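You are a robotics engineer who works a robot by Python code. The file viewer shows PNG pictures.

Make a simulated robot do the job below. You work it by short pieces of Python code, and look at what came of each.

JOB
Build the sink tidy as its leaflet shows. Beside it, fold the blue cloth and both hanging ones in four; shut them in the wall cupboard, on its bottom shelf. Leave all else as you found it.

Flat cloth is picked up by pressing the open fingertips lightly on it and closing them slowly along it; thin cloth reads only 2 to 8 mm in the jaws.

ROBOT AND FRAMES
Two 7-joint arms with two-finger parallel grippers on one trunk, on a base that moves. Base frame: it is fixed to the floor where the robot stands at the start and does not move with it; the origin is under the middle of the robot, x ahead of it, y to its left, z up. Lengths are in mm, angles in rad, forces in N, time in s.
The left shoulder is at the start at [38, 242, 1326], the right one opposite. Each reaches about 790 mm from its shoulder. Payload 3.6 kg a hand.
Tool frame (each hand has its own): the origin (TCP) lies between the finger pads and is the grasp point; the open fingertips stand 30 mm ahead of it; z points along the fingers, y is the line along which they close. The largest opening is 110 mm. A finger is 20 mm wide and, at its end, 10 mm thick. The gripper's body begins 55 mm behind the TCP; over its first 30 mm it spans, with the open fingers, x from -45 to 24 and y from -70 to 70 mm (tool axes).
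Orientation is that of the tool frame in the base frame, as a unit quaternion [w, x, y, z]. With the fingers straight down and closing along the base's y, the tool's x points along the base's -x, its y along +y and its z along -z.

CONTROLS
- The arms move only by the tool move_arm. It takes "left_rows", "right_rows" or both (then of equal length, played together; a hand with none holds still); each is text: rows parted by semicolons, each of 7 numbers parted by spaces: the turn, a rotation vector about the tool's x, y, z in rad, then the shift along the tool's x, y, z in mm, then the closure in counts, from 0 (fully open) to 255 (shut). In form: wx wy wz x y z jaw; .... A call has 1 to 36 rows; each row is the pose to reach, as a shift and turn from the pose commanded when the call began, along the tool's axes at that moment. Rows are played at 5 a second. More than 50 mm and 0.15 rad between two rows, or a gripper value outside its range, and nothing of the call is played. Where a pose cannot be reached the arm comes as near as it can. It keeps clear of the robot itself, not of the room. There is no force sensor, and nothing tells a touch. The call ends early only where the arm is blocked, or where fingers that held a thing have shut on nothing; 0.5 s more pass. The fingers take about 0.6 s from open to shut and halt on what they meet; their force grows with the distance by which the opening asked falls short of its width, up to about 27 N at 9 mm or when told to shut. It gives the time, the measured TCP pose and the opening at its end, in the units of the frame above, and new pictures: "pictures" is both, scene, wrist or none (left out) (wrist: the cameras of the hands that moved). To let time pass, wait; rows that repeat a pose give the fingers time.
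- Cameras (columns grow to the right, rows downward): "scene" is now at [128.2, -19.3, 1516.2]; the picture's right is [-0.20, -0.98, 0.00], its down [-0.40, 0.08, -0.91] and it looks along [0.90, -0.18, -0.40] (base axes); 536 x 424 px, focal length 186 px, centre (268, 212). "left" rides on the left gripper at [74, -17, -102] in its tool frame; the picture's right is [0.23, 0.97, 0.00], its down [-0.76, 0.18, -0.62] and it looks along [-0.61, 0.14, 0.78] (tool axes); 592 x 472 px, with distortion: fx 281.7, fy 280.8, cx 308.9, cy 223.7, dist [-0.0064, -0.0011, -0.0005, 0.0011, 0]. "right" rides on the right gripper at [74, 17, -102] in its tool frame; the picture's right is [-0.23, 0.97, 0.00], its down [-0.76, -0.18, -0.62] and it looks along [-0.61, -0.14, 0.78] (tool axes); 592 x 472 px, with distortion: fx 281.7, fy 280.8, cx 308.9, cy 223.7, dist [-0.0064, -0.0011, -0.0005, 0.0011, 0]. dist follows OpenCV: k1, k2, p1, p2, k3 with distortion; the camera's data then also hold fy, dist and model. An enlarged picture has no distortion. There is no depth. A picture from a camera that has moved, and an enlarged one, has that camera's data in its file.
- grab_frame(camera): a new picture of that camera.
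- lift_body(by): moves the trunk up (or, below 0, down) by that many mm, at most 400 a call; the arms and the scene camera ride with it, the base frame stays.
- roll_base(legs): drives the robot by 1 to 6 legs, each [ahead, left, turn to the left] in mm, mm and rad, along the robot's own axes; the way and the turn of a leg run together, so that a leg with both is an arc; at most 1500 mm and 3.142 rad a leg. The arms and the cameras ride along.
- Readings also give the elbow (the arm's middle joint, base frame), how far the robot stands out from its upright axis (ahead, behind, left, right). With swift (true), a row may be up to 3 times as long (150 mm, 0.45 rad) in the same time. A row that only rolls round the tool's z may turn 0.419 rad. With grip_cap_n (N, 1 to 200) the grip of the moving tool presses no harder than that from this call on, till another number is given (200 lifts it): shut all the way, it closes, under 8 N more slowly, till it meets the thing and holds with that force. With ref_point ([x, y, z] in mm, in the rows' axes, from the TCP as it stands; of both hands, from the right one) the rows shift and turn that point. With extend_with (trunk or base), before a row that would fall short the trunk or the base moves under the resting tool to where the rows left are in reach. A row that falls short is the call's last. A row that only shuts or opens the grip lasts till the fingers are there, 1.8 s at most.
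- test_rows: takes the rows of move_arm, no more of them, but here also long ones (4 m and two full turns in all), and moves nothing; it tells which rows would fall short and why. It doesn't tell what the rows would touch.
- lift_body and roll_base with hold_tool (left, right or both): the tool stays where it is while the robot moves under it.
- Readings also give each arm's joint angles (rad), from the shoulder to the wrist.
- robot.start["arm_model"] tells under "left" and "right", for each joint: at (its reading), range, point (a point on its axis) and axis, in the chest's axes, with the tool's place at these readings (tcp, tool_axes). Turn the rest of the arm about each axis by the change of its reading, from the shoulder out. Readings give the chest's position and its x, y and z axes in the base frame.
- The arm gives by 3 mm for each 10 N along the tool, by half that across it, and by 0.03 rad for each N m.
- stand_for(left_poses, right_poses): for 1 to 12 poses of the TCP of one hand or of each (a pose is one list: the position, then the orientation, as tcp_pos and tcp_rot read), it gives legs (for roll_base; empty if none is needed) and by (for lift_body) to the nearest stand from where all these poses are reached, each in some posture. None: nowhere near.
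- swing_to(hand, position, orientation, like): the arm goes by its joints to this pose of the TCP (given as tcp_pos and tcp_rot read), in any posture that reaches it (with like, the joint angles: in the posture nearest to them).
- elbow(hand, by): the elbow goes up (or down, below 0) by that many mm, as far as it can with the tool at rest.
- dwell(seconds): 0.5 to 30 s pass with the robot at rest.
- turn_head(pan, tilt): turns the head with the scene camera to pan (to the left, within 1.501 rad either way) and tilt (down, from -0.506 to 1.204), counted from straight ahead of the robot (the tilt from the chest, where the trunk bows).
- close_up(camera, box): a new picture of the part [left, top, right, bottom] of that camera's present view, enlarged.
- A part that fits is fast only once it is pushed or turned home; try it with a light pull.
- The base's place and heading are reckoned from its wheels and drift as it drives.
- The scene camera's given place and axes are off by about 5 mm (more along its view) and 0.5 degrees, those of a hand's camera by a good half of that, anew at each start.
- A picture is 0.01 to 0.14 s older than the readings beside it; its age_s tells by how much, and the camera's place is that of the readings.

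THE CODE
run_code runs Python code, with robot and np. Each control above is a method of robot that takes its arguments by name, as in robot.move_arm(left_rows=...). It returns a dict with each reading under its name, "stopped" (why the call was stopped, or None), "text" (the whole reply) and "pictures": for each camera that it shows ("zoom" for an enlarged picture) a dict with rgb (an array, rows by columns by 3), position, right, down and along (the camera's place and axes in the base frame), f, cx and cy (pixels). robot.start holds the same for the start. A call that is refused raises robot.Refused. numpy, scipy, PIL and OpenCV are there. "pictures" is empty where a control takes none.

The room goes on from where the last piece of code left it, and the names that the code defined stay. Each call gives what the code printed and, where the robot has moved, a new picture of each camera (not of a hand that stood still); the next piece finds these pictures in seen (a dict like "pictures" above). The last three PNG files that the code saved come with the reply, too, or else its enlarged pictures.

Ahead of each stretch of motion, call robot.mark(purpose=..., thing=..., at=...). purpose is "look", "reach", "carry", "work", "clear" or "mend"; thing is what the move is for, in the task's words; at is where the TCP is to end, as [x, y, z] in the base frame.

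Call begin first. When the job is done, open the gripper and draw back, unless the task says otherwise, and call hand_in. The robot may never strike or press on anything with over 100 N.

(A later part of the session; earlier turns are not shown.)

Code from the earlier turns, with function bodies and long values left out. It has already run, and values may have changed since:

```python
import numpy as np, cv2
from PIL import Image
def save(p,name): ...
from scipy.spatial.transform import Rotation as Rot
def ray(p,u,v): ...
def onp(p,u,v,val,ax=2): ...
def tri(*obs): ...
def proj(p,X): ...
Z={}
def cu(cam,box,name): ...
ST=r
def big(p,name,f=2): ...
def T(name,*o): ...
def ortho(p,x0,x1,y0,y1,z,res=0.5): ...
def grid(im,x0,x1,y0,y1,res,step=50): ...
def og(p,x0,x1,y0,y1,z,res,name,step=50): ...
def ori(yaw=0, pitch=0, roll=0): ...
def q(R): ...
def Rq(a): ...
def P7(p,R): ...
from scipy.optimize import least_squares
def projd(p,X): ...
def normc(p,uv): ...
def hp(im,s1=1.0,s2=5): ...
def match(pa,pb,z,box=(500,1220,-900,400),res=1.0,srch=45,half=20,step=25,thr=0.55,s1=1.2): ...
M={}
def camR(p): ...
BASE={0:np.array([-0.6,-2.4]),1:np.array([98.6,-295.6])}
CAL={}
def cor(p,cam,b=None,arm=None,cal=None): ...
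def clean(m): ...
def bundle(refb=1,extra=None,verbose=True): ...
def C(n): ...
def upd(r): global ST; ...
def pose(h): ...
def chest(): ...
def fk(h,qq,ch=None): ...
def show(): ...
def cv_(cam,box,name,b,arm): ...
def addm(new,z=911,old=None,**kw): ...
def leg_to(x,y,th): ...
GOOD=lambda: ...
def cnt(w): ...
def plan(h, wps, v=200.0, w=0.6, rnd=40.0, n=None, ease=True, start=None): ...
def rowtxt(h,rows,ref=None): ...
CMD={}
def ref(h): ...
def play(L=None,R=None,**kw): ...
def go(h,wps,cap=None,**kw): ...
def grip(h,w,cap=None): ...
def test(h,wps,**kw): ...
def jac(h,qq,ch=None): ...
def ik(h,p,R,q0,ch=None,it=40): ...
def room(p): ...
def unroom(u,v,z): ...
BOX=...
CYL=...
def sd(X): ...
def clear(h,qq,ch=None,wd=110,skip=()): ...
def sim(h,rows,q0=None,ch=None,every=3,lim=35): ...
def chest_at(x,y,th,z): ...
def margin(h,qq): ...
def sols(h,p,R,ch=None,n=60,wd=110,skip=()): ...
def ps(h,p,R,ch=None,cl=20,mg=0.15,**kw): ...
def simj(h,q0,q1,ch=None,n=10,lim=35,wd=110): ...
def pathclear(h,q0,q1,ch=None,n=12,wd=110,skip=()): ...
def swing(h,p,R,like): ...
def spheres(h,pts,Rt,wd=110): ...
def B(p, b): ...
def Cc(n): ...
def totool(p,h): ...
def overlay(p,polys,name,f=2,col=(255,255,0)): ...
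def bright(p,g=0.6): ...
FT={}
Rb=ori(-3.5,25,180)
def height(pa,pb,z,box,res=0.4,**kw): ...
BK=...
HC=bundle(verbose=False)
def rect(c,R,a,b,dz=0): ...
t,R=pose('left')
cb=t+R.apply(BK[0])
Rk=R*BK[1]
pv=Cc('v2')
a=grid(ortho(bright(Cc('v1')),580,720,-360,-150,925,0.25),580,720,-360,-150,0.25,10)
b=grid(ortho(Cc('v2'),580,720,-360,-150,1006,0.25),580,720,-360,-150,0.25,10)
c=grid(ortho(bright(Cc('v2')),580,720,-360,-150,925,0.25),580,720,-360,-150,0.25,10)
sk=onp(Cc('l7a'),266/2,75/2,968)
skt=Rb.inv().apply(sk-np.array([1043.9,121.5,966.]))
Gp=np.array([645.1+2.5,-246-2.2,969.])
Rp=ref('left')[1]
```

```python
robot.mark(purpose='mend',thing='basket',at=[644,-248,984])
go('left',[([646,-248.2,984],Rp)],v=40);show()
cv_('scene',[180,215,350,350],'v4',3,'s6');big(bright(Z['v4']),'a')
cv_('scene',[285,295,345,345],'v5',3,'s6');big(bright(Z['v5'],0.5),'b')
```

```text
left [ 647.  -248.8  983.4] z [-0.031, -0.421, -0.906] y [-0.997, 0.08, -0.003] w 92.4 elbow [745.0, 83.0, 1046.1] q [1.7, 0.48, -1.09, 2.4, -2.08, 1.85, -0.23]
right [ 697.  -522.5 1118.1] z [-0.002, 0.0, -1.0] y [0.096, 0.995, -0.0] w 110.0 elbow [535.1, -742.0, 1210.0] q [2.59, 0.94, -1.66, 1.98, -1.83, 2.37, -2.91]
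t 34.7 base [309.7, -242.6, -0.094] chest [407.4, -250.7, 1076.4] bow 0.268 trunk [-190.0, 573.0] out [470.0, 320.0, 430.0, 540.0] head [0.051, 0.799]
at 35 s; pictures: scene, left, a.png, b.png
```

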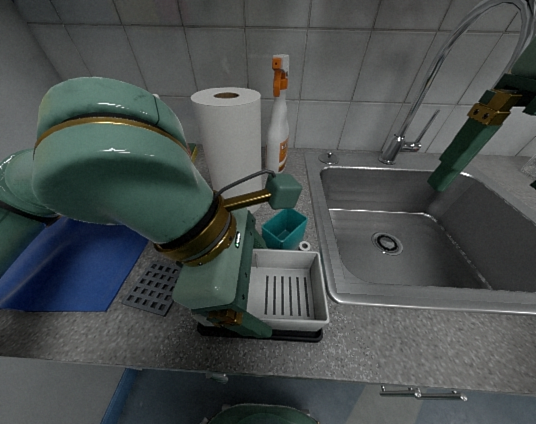

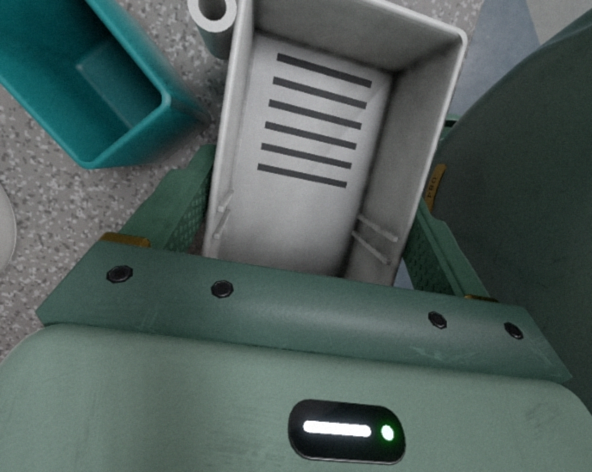

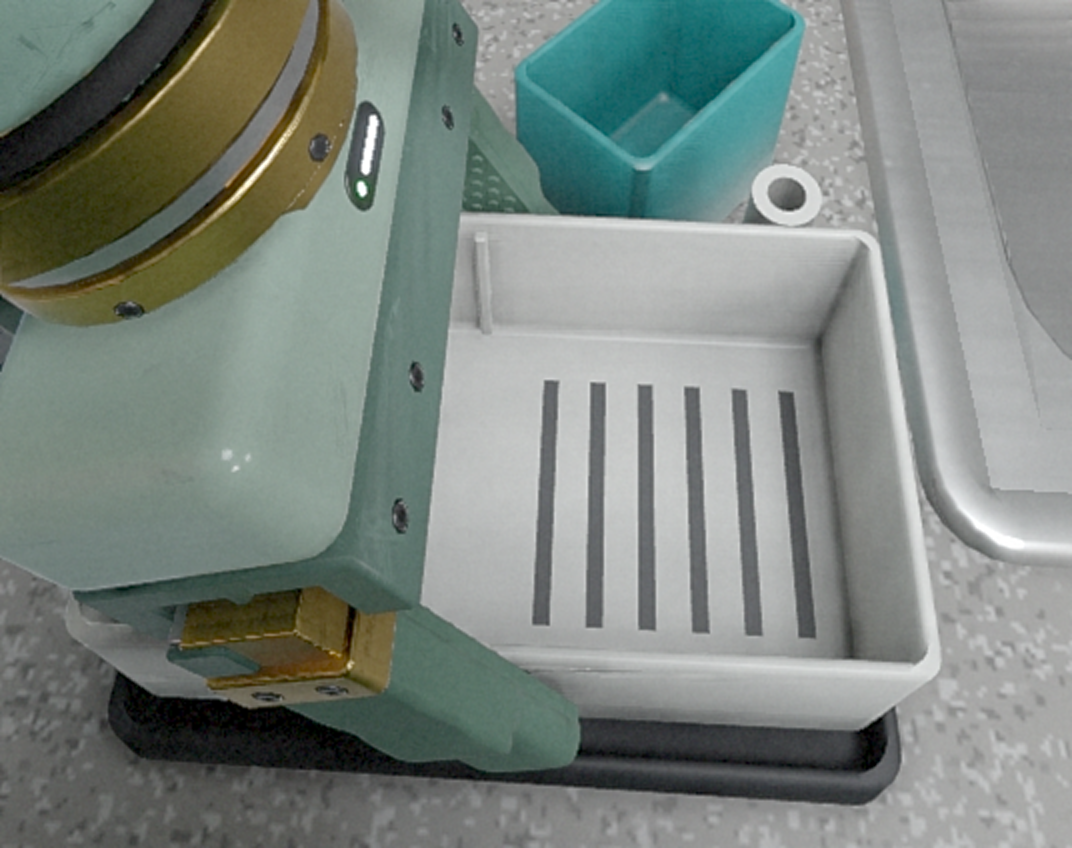

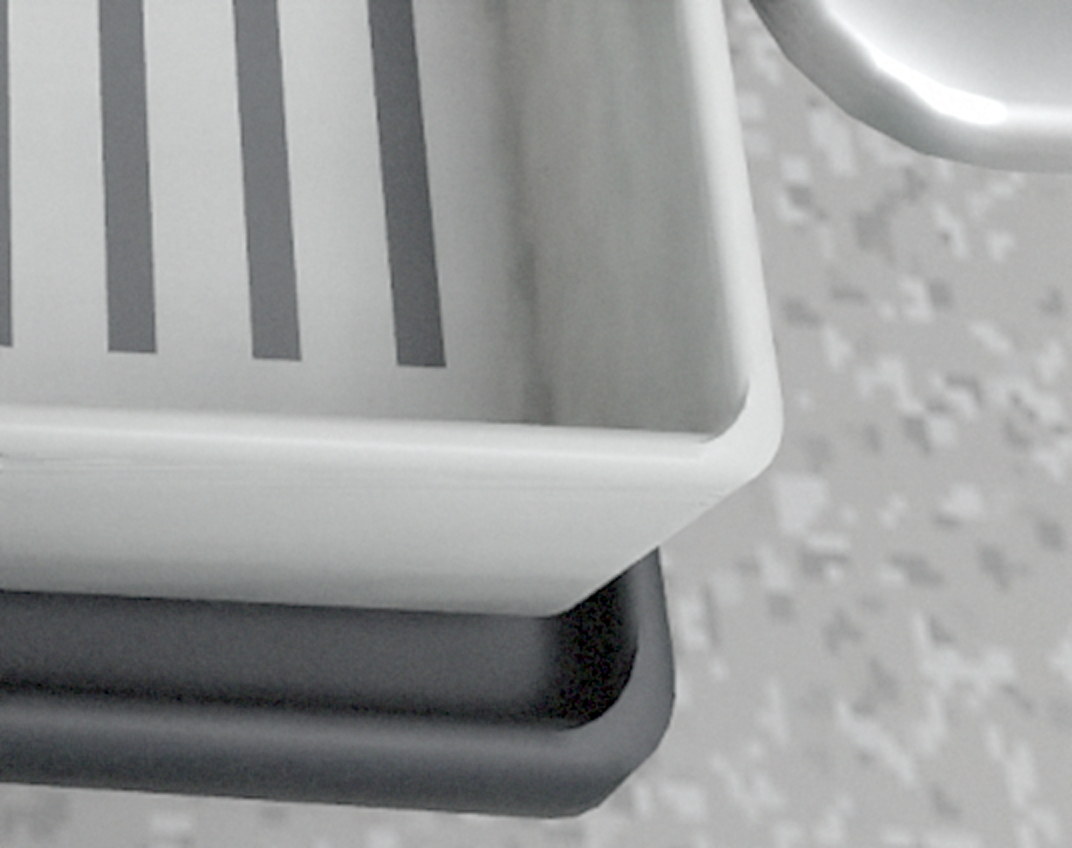

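```python
cv_('left',[130,0,500,280],'l9a',3,'L7')
def slats(p):
    g=cv2.GaussianBlur(p['rgb'].astype('f4').mean(2),(0,0),0.8);bg=cv2.morphologyEx(g,cv2.MORPH_CLOSE,np.ones((25,25),'u1'))
    m=(g<0.72*bg).astype('u1');n,lab,st,ce=cv2.connectedComponentsWithStats(m);out=[]
    for i in range(1,n):
        if 900<st[i,4]<3000 and 110<st[i,2]<180 and st[i,3]<70:
            pts=np.argwhere(lab==i)[:,::-1].astype(float);c=pts.mean(0);u,s_,vt=np.linalg.svd(pts-c,full_matrices=False);d=vt[0]*np.sign(vt[0,0]);L=np.sqrt(3)*s_[0]/np.sqrt(len(pts))
            out.append([c-d*L,c+d*L])
    out.sort(key=lambda a:a[0][1]);return np.array(out)
s7=slats(Z['l7a']);s9=slats(Z['l9a']);print(len(s7),len(s9))
big(bright(Z['l9a']),'a')
```

```text
6 6
at 35 s; pictures: a.png
```

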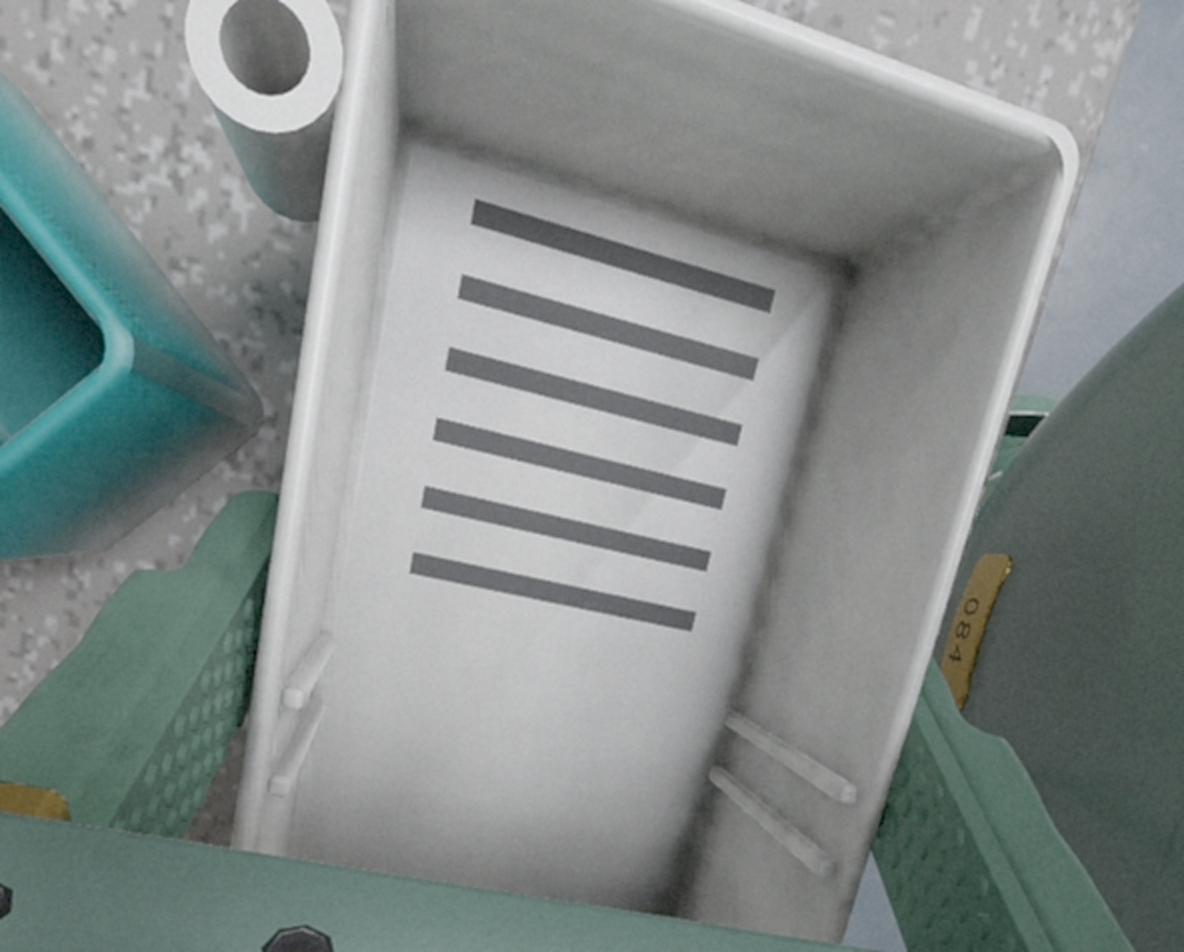

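```python
a=Cc('l7a');Rk0=Rot.from_euler('z',-3.5,degrees=True);c0=np.array([1051,120.7,968.])
mod=[onp(a,*uv,912.5) for uv in s7.reshape(-1,2)]+[onp(a,266/2,75/2,968),onp(a,1058/2,140/2,968),onp(a,292/2,685/2,965),onp(a,280/2,766/2,965),onp(a,839/2,792/2,965),onp(a,817/2,866/2,965)]
BM=Rk0.inv().apply(np.array(mod)-c0);print(BM[-6:],BM[[0,1,10,11]])
obs=np.r_[s9.reshape(-1,2),np.array([[265,43],[1068,138],[295,697],[282,781],[847,793],[824,866]])/2]
b=Cc('l9a');t,R=pose('left');cb=t+R.apply(BK[0]);Rk=R*BK[1]
f=lambda x:(projd(b,cb+x[:3]+(Rot.from_rotvec(x[3:]/100)*Rk).apply(BM))-obs).ravel()
r=least_squares(f,np.zeros(6));cb2=cb+r.x[:3];Rk2=Rot.from_rotvec(r.x[3:]/100)*Rk
print(r.x,np.abs(r.fun).max(),cb2,Rk2.as_euler('ZYX',degrees=True))
bot=cb2+Rk2.apply([0,0,-58.5]);print('bottom centre',bot,'near bottom edge',cb2+Rk2.apply([0,-45,-58.5]),'far',cb2+Rk2.apply([0,45,-58.5]))
v5=Cc('v5')
for z in(921,925): print(z,'basket',onp(v5,250/2,601/2,z),'tray inner',onp(v5,250/2,705/2,z),'tray inner right',onp(v5,634/2,620/2,z))
l3=C('l3a');print(T('tray rim',(C('v1'),*projd(Cc('v1'),[683,-341,925])[0]),(l3,*projd(l3,[686,-343,925])[0]))if 0 else '')
```

```text
[[ 60.5  53.    0. ]
 [ 78.  -43.1   0. ]
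 [-11.   40.4  -3. ]
 [-22.9  40.4  -3. ]
 [-11.2 -41.2  -3. ]
 [-23.3 -41.2  -3. ]] [[ 67.1  28.5 -55.5]
 [ 66.9 -28.2 -55.5]
 [  6.8  28.6 -55.5]
 [  6.6 -28.3 -55.5]]
[-2.3 -1.2  3.4  0.  -8.2  0.4] 1.7512538890754286 [ 643.8 -257.1  988.8] [-94.7   0.3   4.5]
bottom centre [ 648.4 -257.1  930.4] near bottom edge [ 603.7 -253.5  926.9] far [ 693.1 -260.8  934. ]
921 basket [ 598.6 -304.4  921. ] tray inner [ 591.4 -303.3  921. ] tray inner right [ 595.9 -335.8  921. ]
925 basket [ 597.7 -303.8  925. ] tray inner [ 590.6 -302.6  925. ] tray inner right [ 595.1 -334.7  925. ]
at 35 s; pictures: none, as the robot has not moved
```

```python
Rw=Rot.from_euler('z',-95.2,degrees=True)*Rk2.inv()
Rn=Rw*R;pn=np.array([644.4,-257.5,930.4])+Rw.apply(t-bot);print(pn)
robot.mark(purpose='carry',thing='basket',at=(pn-[0,0,17]).tolist())
go('left',[(pn,Rn),(pn-[0,0,17.5],Rn)],v=35,w=0.25,rnd=2);show()
cv_('scene',[180,215,350,350],'v6',3,'s6');big(bright(Z['v6']),'a')
```

```text
[ 647.3 -249.2  983.3]
left [ 648.3 -249.6  967.2] z [-0.105, -0.417, -0.903] y [-0.993, 0.087, 0.075] w 92.4 elbow [742.0, 84.9, 1024.9] q [1.63, 0.49, -1.1, 2.38, -2.07, 1.84, -0.27]
right [ 697.  -522.5 1118. ] z [-0.002, 0.0, -1.0] y [0.096, 0.995, -0.0] w 110.0 elbow [535.1, -742.0, 1210.0] q [2.58, 0.95, -1.66, 1.98, -1.83, 2.36, -2.91]
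t 36.2 base [309.7, -242.6, -0.094] chest [407.1, -250.6, 1076.9] bow 0.267 trunk [-190.0, 573.0] out [460.0, 320.0, 440.0, 540.0] head [0.051, 0.799]
at 36 s; pictures: scene, left, a.png
```

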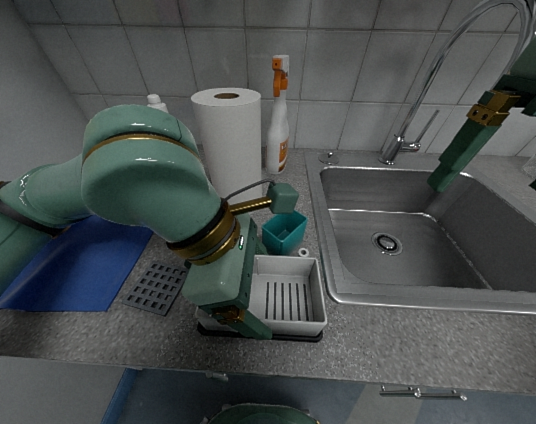

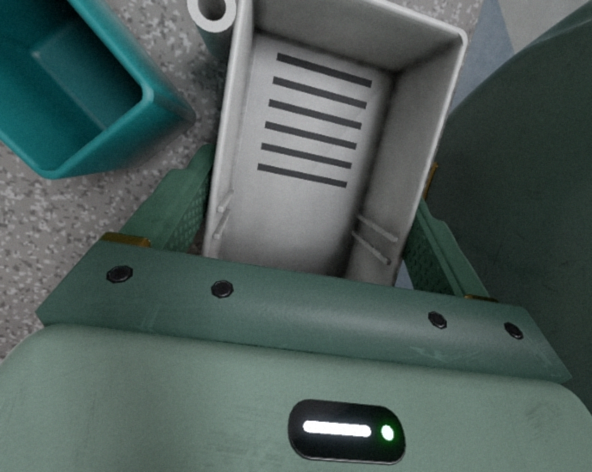

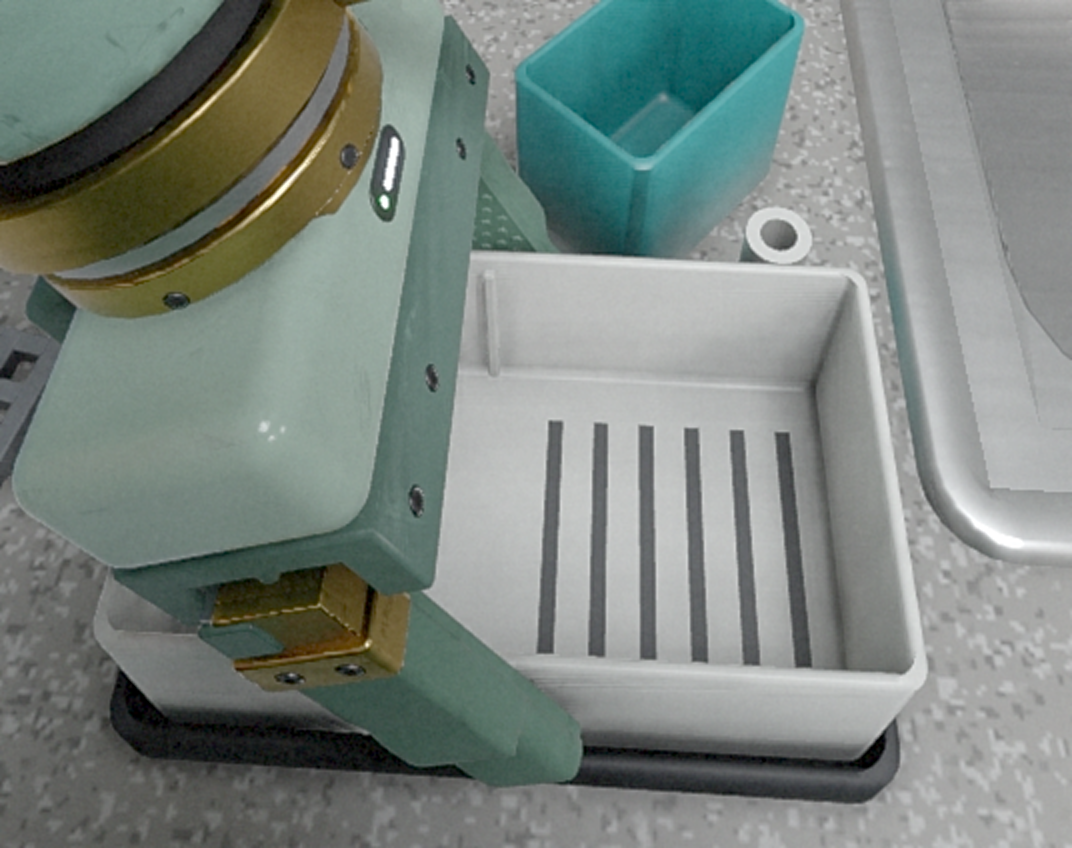

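```python
robot.mark(purpose='work',thing='basket',at=(pn-[0,0,21]).tolist())
go('left',[(pn-[0,0,21],Rn)],v=20);print(pose('left')[0],pn-[0,0,21])
robot.mark(purpose='clear',thing='basket',at=[650,-205,1050])
grip('left',106)
go('left',[(pn-[0,0,17.5]+[3,22,55],Rn),([690,-130,1060],ori(-80,25,180))],v=160);show()
cv_('scene',[180,215,350,350],'v7',3,'s6');big(bright(Z['v7']),'a')
```

```text
off left [ 0.8 -0.5  3.8] 0.011
[ 648.1 -249.7  966.1] [ 647.3 -249.2  962.3]
left width 106.0
left [ 691.1 -129.6 1059.6] z [0.072, -0.413, -0.908] y [-0.985, -0.173, 0.0] w 106.0 elbow [681.0, 197.0, 1082.9] q [1.8, 0.89, -0.83, 2.36, -1.84, 2.02, -0.41]
right [ 697.  -522.4 1118. ] z [-0.002, 0.0, -1.0] y [0.096, 0.995, -0.0] w 110.0 elbow [535.1, -742.0, 1210.0] q [2.58, 0.95, -1.66, 1.98, -1.83, 2.36, -2.91]
t 39.6 base [309.6, -242.6, -0.094] chest [407.0, -250.6, 1076.8] bow 0.267 trunk [-190.0, 573.0] out [460.0, 320.0, 540.0, 540.0] head [0.051, 0.799]
at 40 s; pictures: scene, left, a.png
```

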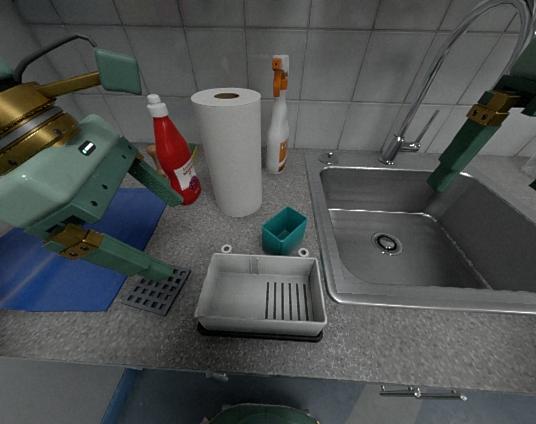

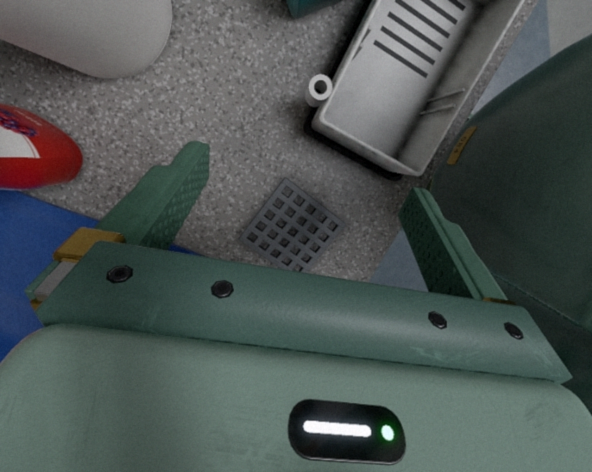

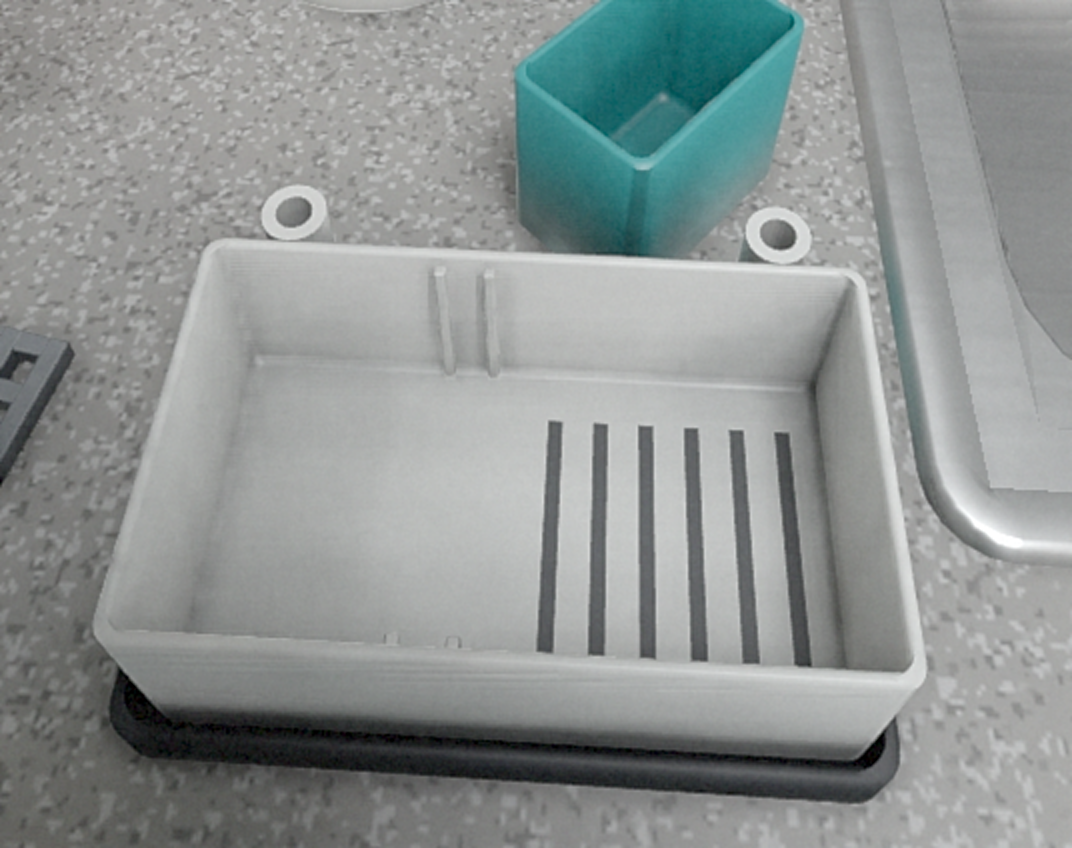

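```python
cv_('scene',[245,195,325,265],'v8',3,'s6');cv_('left',[290,0,550,200],'l10a',3,'L8')
og(Cc('v8'),680,820,-340,-220,982,0.2,'a',step=20)
CYL['cup']=([752,-280],46,984)
u,v,_=room([644,-256,0]);BOX['tidy']=([u-53,v-86,900],[u+62,v+86,973])
Rd=ori(-3.4,30,180);Gd=np.array([1056,244.8,941.5])
W=[([760,20,1060],ori(-40,28,180),96),([900,195,1035],ori(-8,30,180)),(Gd+[-22,1.3,42],Rd)]
sim('left',plan('left',W+[(Gd,Rd)]));test('left',W+[(Gd,Rd)]);
```

```text
0 [ 694. -124. 1060.] el [ 676.  203. 1082.] [1.79, 0.91, -0.83, 2.36, -1.84, 2.02, -0.41]  {}
3 [ 725.  -56. 1060.] el [ 614.  254. 1078.] [1.74, 1.17, -0.78, 2.35, -1.88, 2.01, -0.37]  {}
6 [ 763.   20. 1059.] el [ 553.  283. 1080.] [1.67, 1.39, -0.77, 2.28, -1.96, 1.96, -0.31]  {'wall': (34, 'upper'), 'rail': (29, 'fore')}
9 [ 832.  109. 1047.] el [ 535.  289. 1078.] [1.6, 1.46, -0.83, 2.03, -2.1, 1.88, -0.34]  {'wall': (29, 'upper'), 'rail': (16, 'fore')}
10 [ 856.  140. 1043.] el [ 539.  288. 1076.] [1.59, 1.44, -0.84, 1.92, -2.16, 1.87, -0.35]  {'wall': (30, 'upper'), 'rail': (11, 'fore')}
11 [ 880.  170. 1039.] el [ 548.  285. 1073.] [1.59, 1.41, -0.86, 1.81, -2.22, 1.86, -0.35]  {'wall': (32, 'upper'), 'rail': (4, 'fore')}
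12 [ 907.  194. 1031.] el [ 564.  280. 1069.] [1.59, 1.36, -0.88, 1.68, -2.28, 1.84, -0.35]  {'rail': (-3, 'fore')}
13 [ 940.  210. 1020.] el [ 587.  269. 1063.] [1.6, 1.28, -0.9, 1.52, -2.32, 1.81, -0.41]  {'rail': (-11, 'fore')}
14 [ 974.  223. 1007.] el [ 614.  254. 1059.] [1.62, 1.18, -0.92, 1.35, -2.36, 1.77, -0.46]  {'rail': (-22, 'fore')}
15 [1008.  236.  993.] el [ 642.  234. 1058.] [1.65, 1.07, -0.93, 1.13, -2.39, 1.72, -0.53]  {'wall': (28, 'body'), 'rail': (-25, 'fore')}
16 [1038.  245.  974.] el [ 668.  211. 1057.] [1.68, 0.96, -0.94, 0.91, -2.41, 1.65, -0.6]  {'wall': (17, 'body'), 'rail': (-10, 'fore')}
18 [1056.  245.  942.] el [ 684.  193. 1048.] [1.65, 0.88, -0.92, 0.77, -2.39, 1.55, -0.63]  {'wall': (15, 'body'), 'rail': (22, 'fore')}
every row is in reach
at 40 s; pictures: scene, a.png
```

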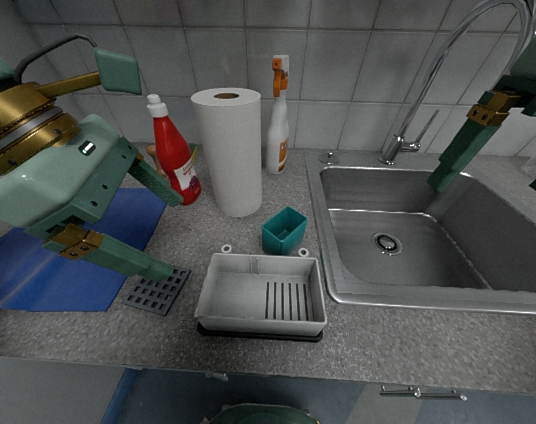

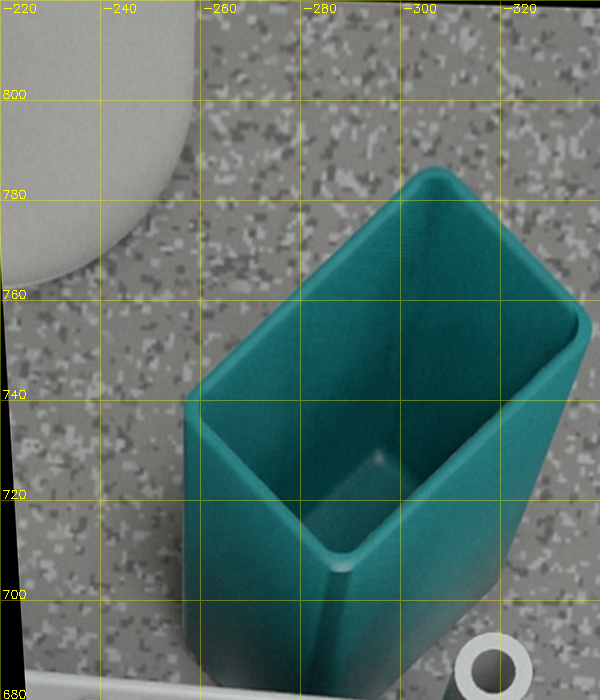

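```python
CYL['cup']=([746,-297],44,984);BOX['rail']=([250,335,1192],[950,430,1335])
Rd=ori(-3.4,35,180);Gd=np.array([1054,245,941.5])
W=[([760,10,1045],ori(-40,30,180),98),([900,140,1000],ori(-10,35,180)),([985,222,972],Rd),(Gd+[-14,0.9,24],Rd)]
sim('left',plan('left',W+[(Gd,Rd)]),lim=25)
robot.mark(purpose='reach',thing='divider',at=Gd.tolist())
go('left',W,v=220,w=0.7);show()
cv_('left',[170,20,470,260],'l11a',3,'L9')
og(Cc('l11a'),1010,1130,180,310,916.5,0.15,'a',step=20);
```

```text
0 [ 694. -124. 1059.] el [ 677.  202. 1082.] [1.79, 0.91, -0.83, 2.36, -1.84, 2.02, -0.41]  {}
3 [ 724.  -63. 1053.] el [ 616.  253. 1074.] [1.7, 1.16, -0.77, 2.38, -1.89, 1.97, -0.34]  {}
6 [ 760.    5. 1045.] el [ 552.  284. 1075.] [1.59, 1.39, -0.74, 2.34, -1.94, 1.86, -0.24]  {}
9 [ 834.   79. 1021.] el [ 533.  290. 1072.] [1.48, 1.46, -0.8, 2.14, -2.09, 1.69, -0.16]  {}
12 [915. 155. 995.] el [ 557.  282. 1057.] [1.43, 1.38, -0.85, 1.83, -2.24, 1.58, -0.11]  {}
15 [999. 227. 971.] el [ 614.  253. 1042.] [1.5, 1.17, -0.89, 1.33, -2.31, 1.53, -0.34]  {'rail': (17, 'fore')}
18 [1054.  245.  942.] el [ 665.  212. 1037.] [1.57, 0.96, -0.91, 0.92, -2.32, 1.44, -0.52]  {'wall': (16, 'body')}
left [1039.5  247.9  966.1] z [0.572, -0.029, -0.82] y [-0.054, -0.999, -0.002] w 100.1 elbow [653.0, 223.1, 1043.9] q [1.59, 1.01, -0.89, 1.01, -2.35, 1.51, -0.51]
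right [ 697.1 -522.2 1118. ] z [0.0, 0.0, -1.0] y [0.096, 0.995, 0.0] w 110.0 elbow [535.1, -742.0, 1210.0] q [2.58, 0.95, -1.66, 1.98, -1.83, 2.36, -2.91]
t 43.2 base [309.6, -242.6, -0.094] chest [407.0, -250.5, 1076.8] bow 0.267 trunk [-190.0, 573.0] out [710.0, 320.0, 620.0, 540.0] head [0.051, 0.799]
at 43 s; pictures: scene, left, a.png
```

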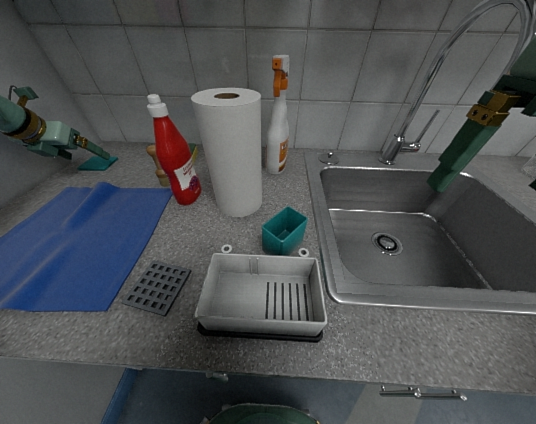

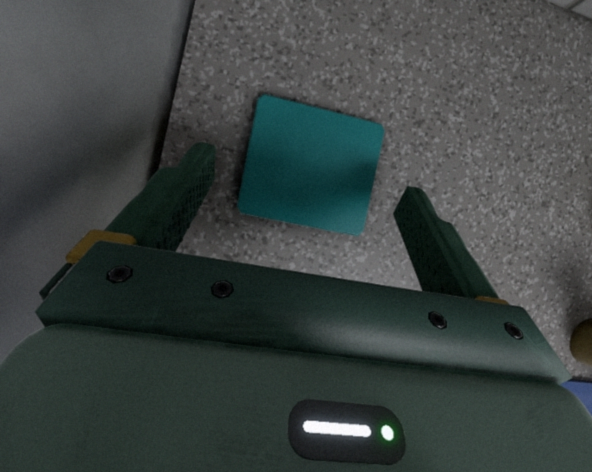

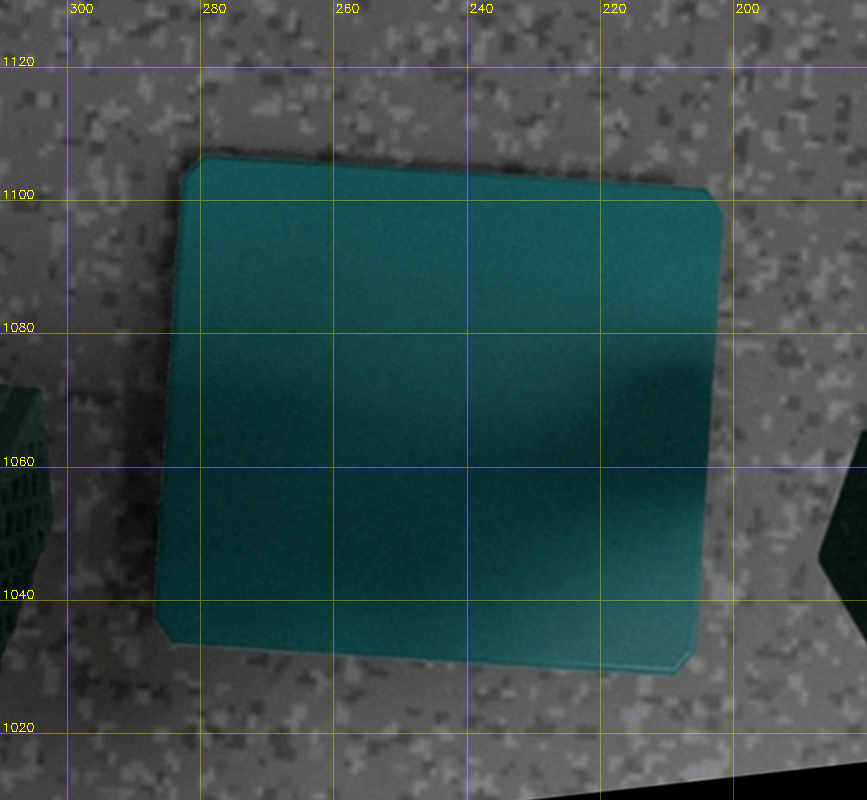

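```python
Rd=ori(-3.5,35,180);Gd=np.array([1056,244.4,940.])
robot.mark(purpose='reach',thing='divider',at=Gd.tolist())
go('left',[(Gd,Rd,94)],v=70);print(pose('left')[0])
grip('left',0,cap=200);print(pose('left')[0])
cv_('left',[150,20,480,280],'l12a',3,'L10');tD,RD_=pose('left')
robot.mark(purpose='carry',thing='divider',at=[1030,235,970])
go('left',[(Gd+[-6,0,22],Rd),([1015,228,972],Rd)],v=100);show()
cv_('left',[150,20,480,280],'l12b',3,'L11')
Image.fromarray(np.hstack([Z['l12a']['rgb'],Z['l12b']['rgb']])).save('a.png')
```

```text
[1055.4  244.9  940.3]
left width 80.7
[1055.6  245.7  941.2]
left [1014.1  229.1  973.4] z [0.572, -0.029, -0.82] y [-0.054, -0.999, -0.002] w 80.7 elbow [629.0, 242.1, 1041.9] q [1.54, 1.11, -0.89, 1.24, -2.35, 1.55, -0.38]
right [ 697.  -522.2 1118. ] z [-0.002, 0.0, -1.0] y [0.096, 0.995, -0.0] w 110.0 elbow [535.1, -742.0, 1210.0] q [2.58, 0.95, -1.66, 1.98, -1.83, 2.36, -2.91]
t 47.3 base [309.6, -242.6, -0.094] chest [407.0, -250.5, 1076.8] bow 0.267 trunk [-190.0, 573.0] out [680.0, 320.0, 590.0, 540.0] head [0.051, 0.799]
at 47 s; pictures: scene, left, a.png
```

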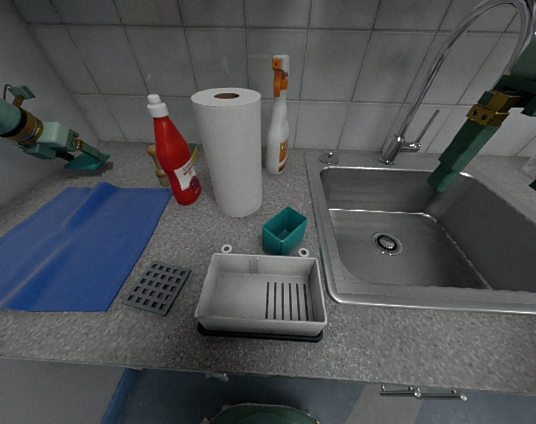

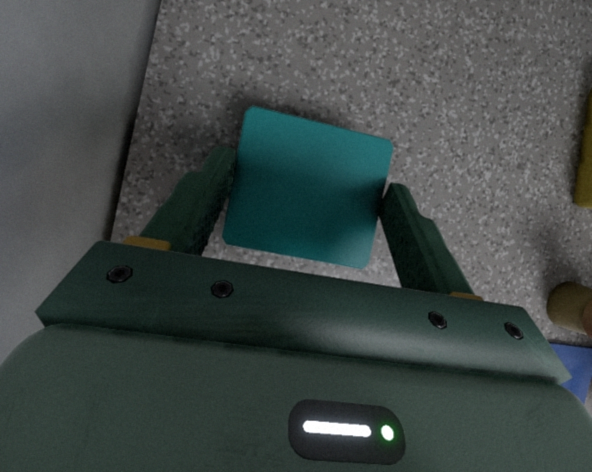

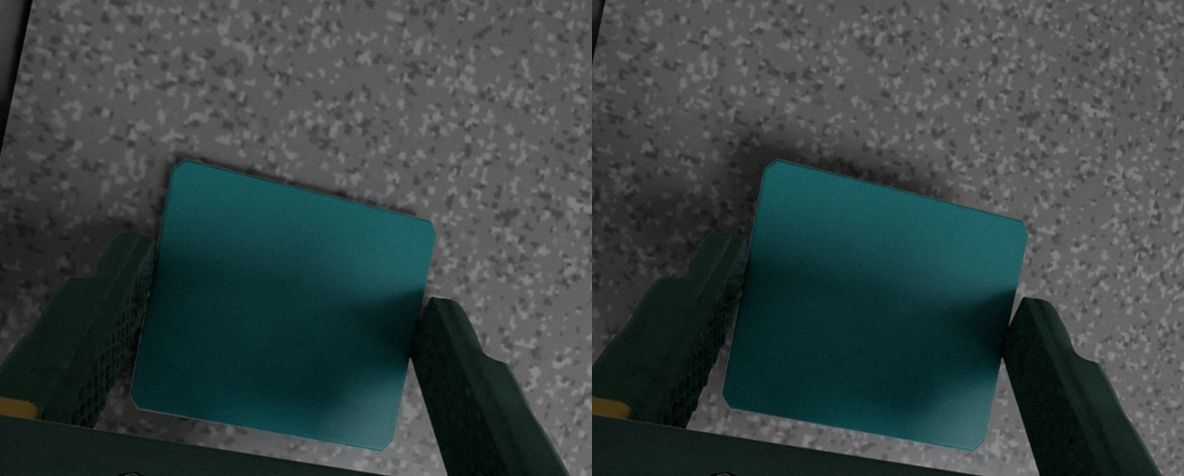

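```python
DV=(RD_.inv().apply(np.array([1068,244.9,913.7])-tD), RD_.inv()*Rot.from_euler('z',-3.5,degrees=True))  # plate frame: x to its free end, y across, z normal
chB=chest_at(210,-234,-0.094,1077);chB=(chB[0]+[7,0,0],chest()[1])
print(chB[0])
Rl=ori(-95,80,180);Rpl=Rl*DV[1];cpl=np.array([670,-250,1090.]);pl=cpl-Rl.apply(DV[0]);print(pl,Rpl.as_matrix())
def Raxes(x=None,y=None,z=None):
    if x is None: x=np.cross(y,z)
    if y is None: y=np.cross(z,x)
    if z is None: z=np.cross(x,y)
    return Rot.from_matrix(np.stack([x,y,z],1))
Mp=Rpl.as_matrix();Rr=Raxes(x=Mp[:,1],z=-Mp[:,0]);pr=cpl+Mp[:,0]*(36.5+30-15);print(pr,Rr.as_matrix())
W1=[([915,150,1000],ori(-10,35,180)),([810,70,1020],ori(-30,40,180))]
q1=sim('left',plan('left',W1),lim=25)
p1_=np.array([710,79,1020.])
W2=[([690,-60,1050],ori(-70,60,180)),(pl,Rl)]
sim('left',plan('left',W2,start=(p1_,ori(-30,40,180),60)),q1,chB)
print('right');Rv=ori(-5.2,0,180)
ps('right',pr-Rr.apply([0,0,50]),Rr,chB,n=100);print();ps('right',[646,-239,1050],Rv,chB,n=100);
```

```text
[ 306.5 -242.4 1077. ]
[ 672.7 -221.9 1100.6] [[-0.1  1.   0.1]
 [-0.7 -0.1  0.7]
 [ 0.7  0.   0.7]]
[ 666.5 -286.1 1126.5] [[ 1.  -0.1  0.1]
 [-0.1 -0.7  0.7]
 [ 0.  -0.7 -0.7]]
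0 [1007.  224.  975.] el [ 624.  246. 1042.] [1.52, 1.13, -0.89, 1.29, -2.34, 1.55, -0.36]  {'rail': (14, 'fore')}
3 [928. 160. 996.] el [ 567.  277. 1053.] [1.43, 1.34, -0.83, 1.77, -2.26, 1.6, -0.16]  {}
6 [ 839.   92. 1015.] el [ 501.  297. 1082.] [1.35, 1.58, -0.76, 2.16, -1.96, 1.4, -0.12]  {}
8 [ 810.   70. 1020.] el [ 480.  300. 1093.] [1.36, 1.65, -0.76, 2.26, -1.85, 1.32, -0.13]  {'wall': (24, 'upper')}
0 [ 709.   74. 1021.] el [ 380.  308. 1093.] [1.36, 1.65, -0.76, 2.27, -1.83, 1.3, -0.14]  {'wall': (25, 'upper'), 'rail': (30, 'fore')}
3 [ 702.   20. 1033.] el [ 392.  306. 1086.] [1.38, 1.61, -0.79, 2.28, -1.6, 1.12, -0.32]  {'wall': (25, 'upper')}
6 [ 693.  -40. 1046.] el [ 427.  300. 1068.] [1.37, 1.48, -0.8, 2.27, -1.39, 1.02, -0.57]  {'wall': (29, 'upper')}
9 [ 683. -126. 1071.] el [ 500.  267. 1033.] [1.39, 1.2, -0.79, 2.22, -1.3, 0.97, -0.67]  {}
12 [ 674. -214. 1098.] el [573. 201. 999.] [1.41, 0.87, -0.82, 2.12, -1.26, 0.92, -0.76]  {'counter': (28, 'upper')}
13 [ 673. -222. 1101.] el [578. 194. 997.] [1.41, 0.84, -0.82, 2.1, -1.26, 0.92, -0.77]  {'counter': (24, 'upper')}
right
   [1.63, 0.23, -0.41, 1.82, -2.42, 2.46, 0.58] el [ 602. -572. 1036.] 62 counter:upper mg 0.40
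   [1.68, 0.32, -0.51, 1.82, 2.57, -2.27, -0.8] el [ 595. -596. 1050.] 76 counter:upper mg 0.29
   [1.76, 0.44, -0.66, 1.82, -1.97, 2.04, 0.81] el [ 583. -626. 1074.] 99 counter:finger mg 0.69
   [2.03, 0.64, -1.06, 1.82, -1.53, 1.62, 0.88] el [ 546. -672. 1138.] 99 counter:finger mg 0.69
   [2.04, 0.64, -1.07, 1.82, 2.58, -1.61, -1.3] el [ 545. -673. 1139.] 99 counter:finger mg 0.28
   [2.41, 0.72, -1.56, 1.82, -1.1, 1.3, 0.78] el [ 500. -686. 1211.] 99 counter:finger mg 0.56

   [2.2, 0.12, -1.43, 1.63, 2.68, -2.13, -0.84] el [ 593. -519. 1187.] 47 tidy:finger mg 0.18
   [2.24, 0.12, -1.48, 1.63, -1.86, 2.07, 0.85] el [ 589. -520. 1197.] 47 tidy:finger mg 0.52
   [2.44, 0.12, -1.71, 1.63, -1.53, 1.79, 0.89] el [ 561. -516. 1248.] 47 tidy:finger mg 0.52
   [2.76, 0.01, -2.08, 1.63, -1.02, 1.46, 0.77] el [ 504. -480. 1313.] 47 tidy:finger mg 0.20
at 47 s; pictures: none, as the robot has not moved
```

```python
cpl=np.array([670,-250,1110.]);pl=cpl-Rl.apply(DV[0]);pr=cpl+Mp[:,0]*(36.5+30-15)
robot.mark(purpose='carry',thing='divider',at=pl.tolist())
go('left',[([915,150,1000],ori(-10,35,180)),([800,45,1030],ori(-40,45,180))],v=220,w=0.7)
upd(robot.roll_base(legs=[[-100,0,0]]));CMD.clear();show()
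BASE[4]=np.array(ST['robot x, y, heading'][:2])
prp=pr-Rr.apply([0,0,60]);qs,_=ik('right',prp,Rr,[2.2,0.68,-1.3,1.82,-1.3,1.45,0.85])
simj('right',ST['right_joint angles'],qs,n=6)
W2=[([685,-70,1070],ori(-75,63,180)),(pl,Rl)]
sim('left',plan('left',W2));test('left',W2);
```

```text
left [ 702.1   54.1 1030. ] z [0.547, -0.449, -0.707] y [-0.638, -0.77, -0.004] w 80.7 elbow [372.1, 309.0, 1099.0] q [1.35, 1.69, -0.75, 2.3, -1.67, 1.16, -0.26]
right [ 599.  -513.4 1117.4] z [-0.002, 0.0, -1.0] y [0.096, 0.995, -0.0] w 110.0 elbow [436.8, -732.9, 1210.1] q [2.58, 0.95, -1.66, 1.98, -1.83, 2.36, -2.91]
t 51.2 base [215.5, -233.1, -0.089] chest [309.0, -241.3, 1076.8] bow 0.267 trunk [-190.0, 573.0] out [510.0, 330.0, 620.0, 540.0] head [0.051, 0.799]
0.0 [ 599. -513. 1118.] z [-0.0, 0.0, -1.0] el [ 437. -732. 1210.] {}
0.2 [ 615. -486. 1124.] z [0.04, 0.09, -0.99] el [ 451. -725. 1209.] {}
0.3 [ 630. -456. 1131.] z [0.07, 0.2, -0.98] el [ 466. -717. 1207.] {}
0.5 [ 641. -424. 1140.] z [0.09, 0.32, -0.94] el [ 480. -708. 1204.] {}
0.7 [ 650. -391. 1153.] z [0.1, 0.45, -0.89] el [ 494. -699. 1199.] {}
0.8 [ 657. -358. 1169.] z [0.09, 0.58, -0.81] el [ 508. -690. 1193.] {}
1.0 [ 662. -328. 1189.] z [0.07, 0.7, -0.71] el [ 521. -681. 1186.] {}
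0 [ 701.   49. 1032.] el [ 375.  309. 1097.] [1.35, 1.68, -0.76, 2.29, -1.66, 1.15, -0.27]  {'wall': (24, 'upper'), 'rail': (28, 'fore')}
3 [ 693.   -9. 1050.] el [ 404.  306. 1082.] [1.37, 1.57, -0.76, 2.28, -1.42, 1.06, -0.5]  {'wall': (24, 'upper')}
6 [ 685.  -77. 1072.] el [ 463.  289. 1053.] [1.39, 1.35, -0.75, 2.23, -1.27, 1.04, -0.73]  {}
9 [ 676. -185. 1108.] el [ 559.  224. 1016.] [1.45, 0.96, -0.79, 2.15, -1.27, 0.96, -0.7]  {}
11 [ 673. -222. 1121.] el [ 587.  192. 1007.] [1.46, 0.82, -0.81, 2.1, -1.26, 0.94, -0.72]  {'counter': (33, 'upper')}
every row is in reach
at 51 s; pictures: scene, right, left
```

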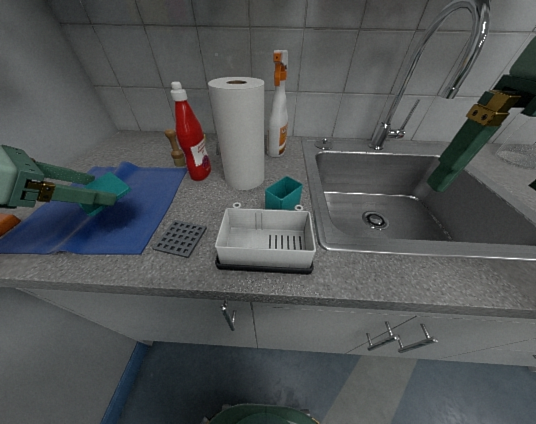

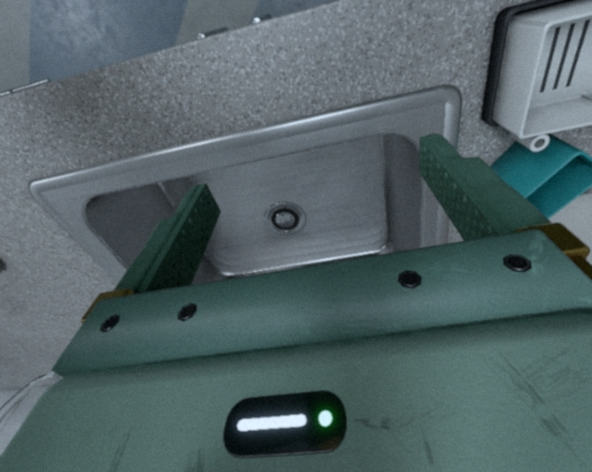

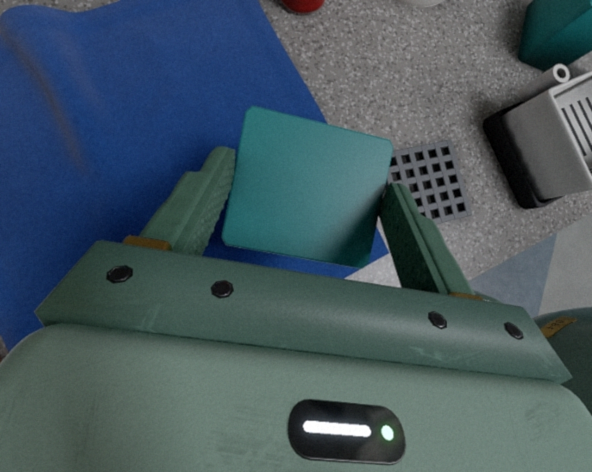

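```python
cv_('scene',[200,170,330,280],'w1',4,'s7');cv_('scene',[130,165,270,290],'w2',4,'s7')
robot.mark(purpose='reach',thing='divider',at=prp.tolist())
swing('right',prp,Rr,qs)
ims=[]
for nm,box in(('a',[140,170,240,260]),('b',[390,120,490,210])):
    p=robot.close_up(camera='right',box=box)['pictures']['zoom'];FT['right',nm]=totool(p,'right')
    ims.append(overlay(bright(cor(FT['right',nm],'right'),0.6),[[[10,s_*55,-20],[10,s_*55,30],[-10,s_*55,30],[-10,s_*55,-20]] for s_ in(-1,1)]+[[[10,s_*55,30],[10,s_*65,30],[10,s_*65,0]] for s_ in(-1,1)],None,f=1))
Image.fromarray(np.hstack(ims)).save('a.png')
robot.mark(purpose='carry',thing='divider',at=pl.tolist())
L=plan('left',W2,v=200,w=0.7);play(L=L,R=plan('right',[(prp,Rr,40)],n=len(L)));show()
```

```text
left [ 673.1 -222.2 1120.4] z [-0.085, -0.981, -0.175] y [-0.996, 0.086, 0.004] w 80.7 elbow [587.1, 190.9, 1007.0] q [1.46, 0.82, -0.81, 2.1, -1.27, 0.94, -0.71]
right [ 662.4 -328.8 1189.3] z [0.065, 0.7, -0.711] y [-0.068, -0.707, -0.703] w 41.6 elbow [509.0, -683.2, 1203.1] q [2.36, 0.7, -1.41, 1.76, -1.2, 1.45, 0.79]
t 58.5 base [215.7, -233.2, -0.089] chest [308.8, -241.3, 1076.9] bow 0.267 trunk [-190.0, 573.0] out [550.0, 330.0, 530.0, 490.0] head [0.051, 0.799]
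at 59 s; pictures: scene, right, left, a.png
```

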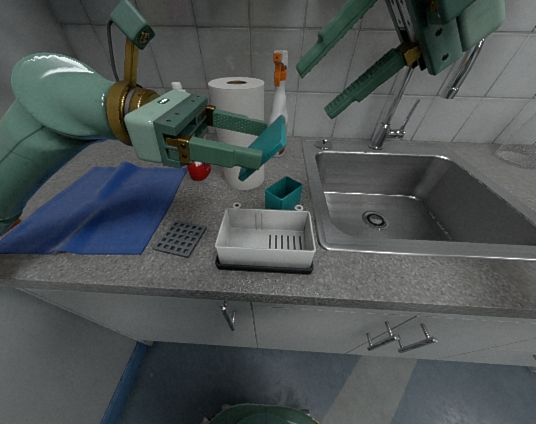

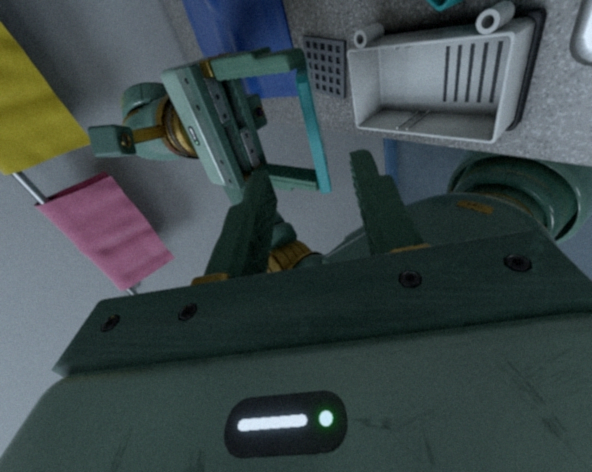

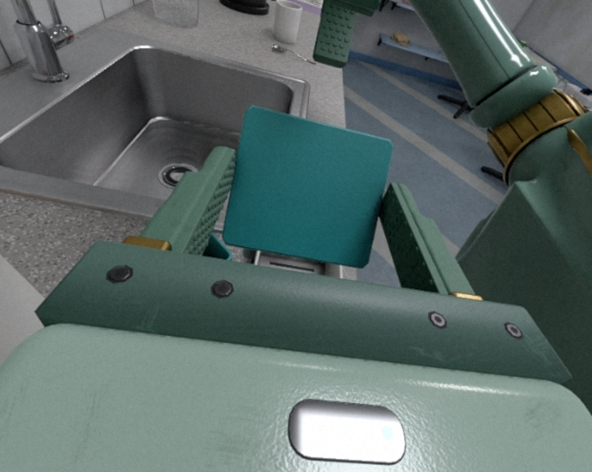

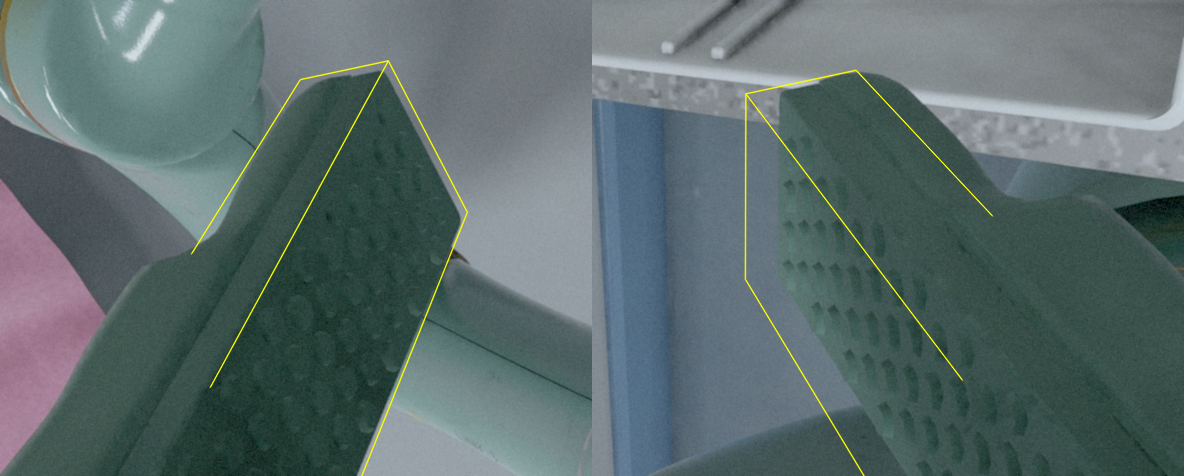

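```python
FO={('left','a'):([(328,98),(325,277)],-1),('left','b'):([(220,94),(143,240)],1),('right','a'):([(384,71),(461,219)],-1),('right','b'):([(188,91),(188,287)],1)}
def fing(cal):
    o=[]
    for k,(uv,sg) in FO.items():
        o.append((projd(cor(FT[k],k[0],cal=cal),np.array([[9.6,sg*55.2,29.7],[-9.6,sg*55.2,29.7]]))-np.array(uv)).ravel()/3)
    return np.concatenate(o)
addm(['w1','w2'],old=['l3a','l4a','u1','v1','t2','l5a'],srch=20,step=18,half=15)
HC=bundle(extra=fing);print(HC,(fing(CAL)*3).round())
cv_('right',[230,30,390,215],'r5a',4,'R3')
t,R=pose('left');cp_=t+R.apply(DV[0]);Rp_=R*DV[1]
def boxl(c,R,a,b,h): return [rect(c,R,a,b,h/2),rect(c,R,a,b,-h/2)]+[[rect(c,R,a,b,h/2)[i],rect(c,R,a,b,-h/2)[i]] for i in range(4)]
overlay(bright(Cc('r5a')),boxl(cp_,Rp_,73,81,6.5),'a')
```

```text
('h', 0) [2.6] +- [1.3]
('c', 'scene') [-1.8 -1.1  9.8  9.  13.6 -5.8] +- [0.8 1.  0.8 0.7 1.6 0.9]
('b', 0) [ 0.2  2.3 -1.8] +- [0.6 0.7 0.2]
('c', 'left') [-1.5 -2.   0.5  2.5 -2.   0. ] +- [0.4 0.4 0.4 2.2 2.3 1.9]
('c', 'right') [-1.6  0.6  2.6  0.2  5.8 -2.3] +- [0.5 0.5 0.4 3.  2.8 2. ]
('b', 2) [ 1.5 -0.8  0. ] +- [1.2 1.2 1.5]
('b', 3) [ 2.1 -2.  -0.3] +- [1.1 1.  1.3]
('b', 4) [ 2.1 -1.8 -0.3] +- [1.3 1.3 1.8]
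rms 0.22603429753110632
907.561161131436 [-1. -2.  1. -1.  1.  1. -2.  2. -0. -0.  1.  1.  1.  5. -2. -7.]
at 59 s; pictures: a.png
```

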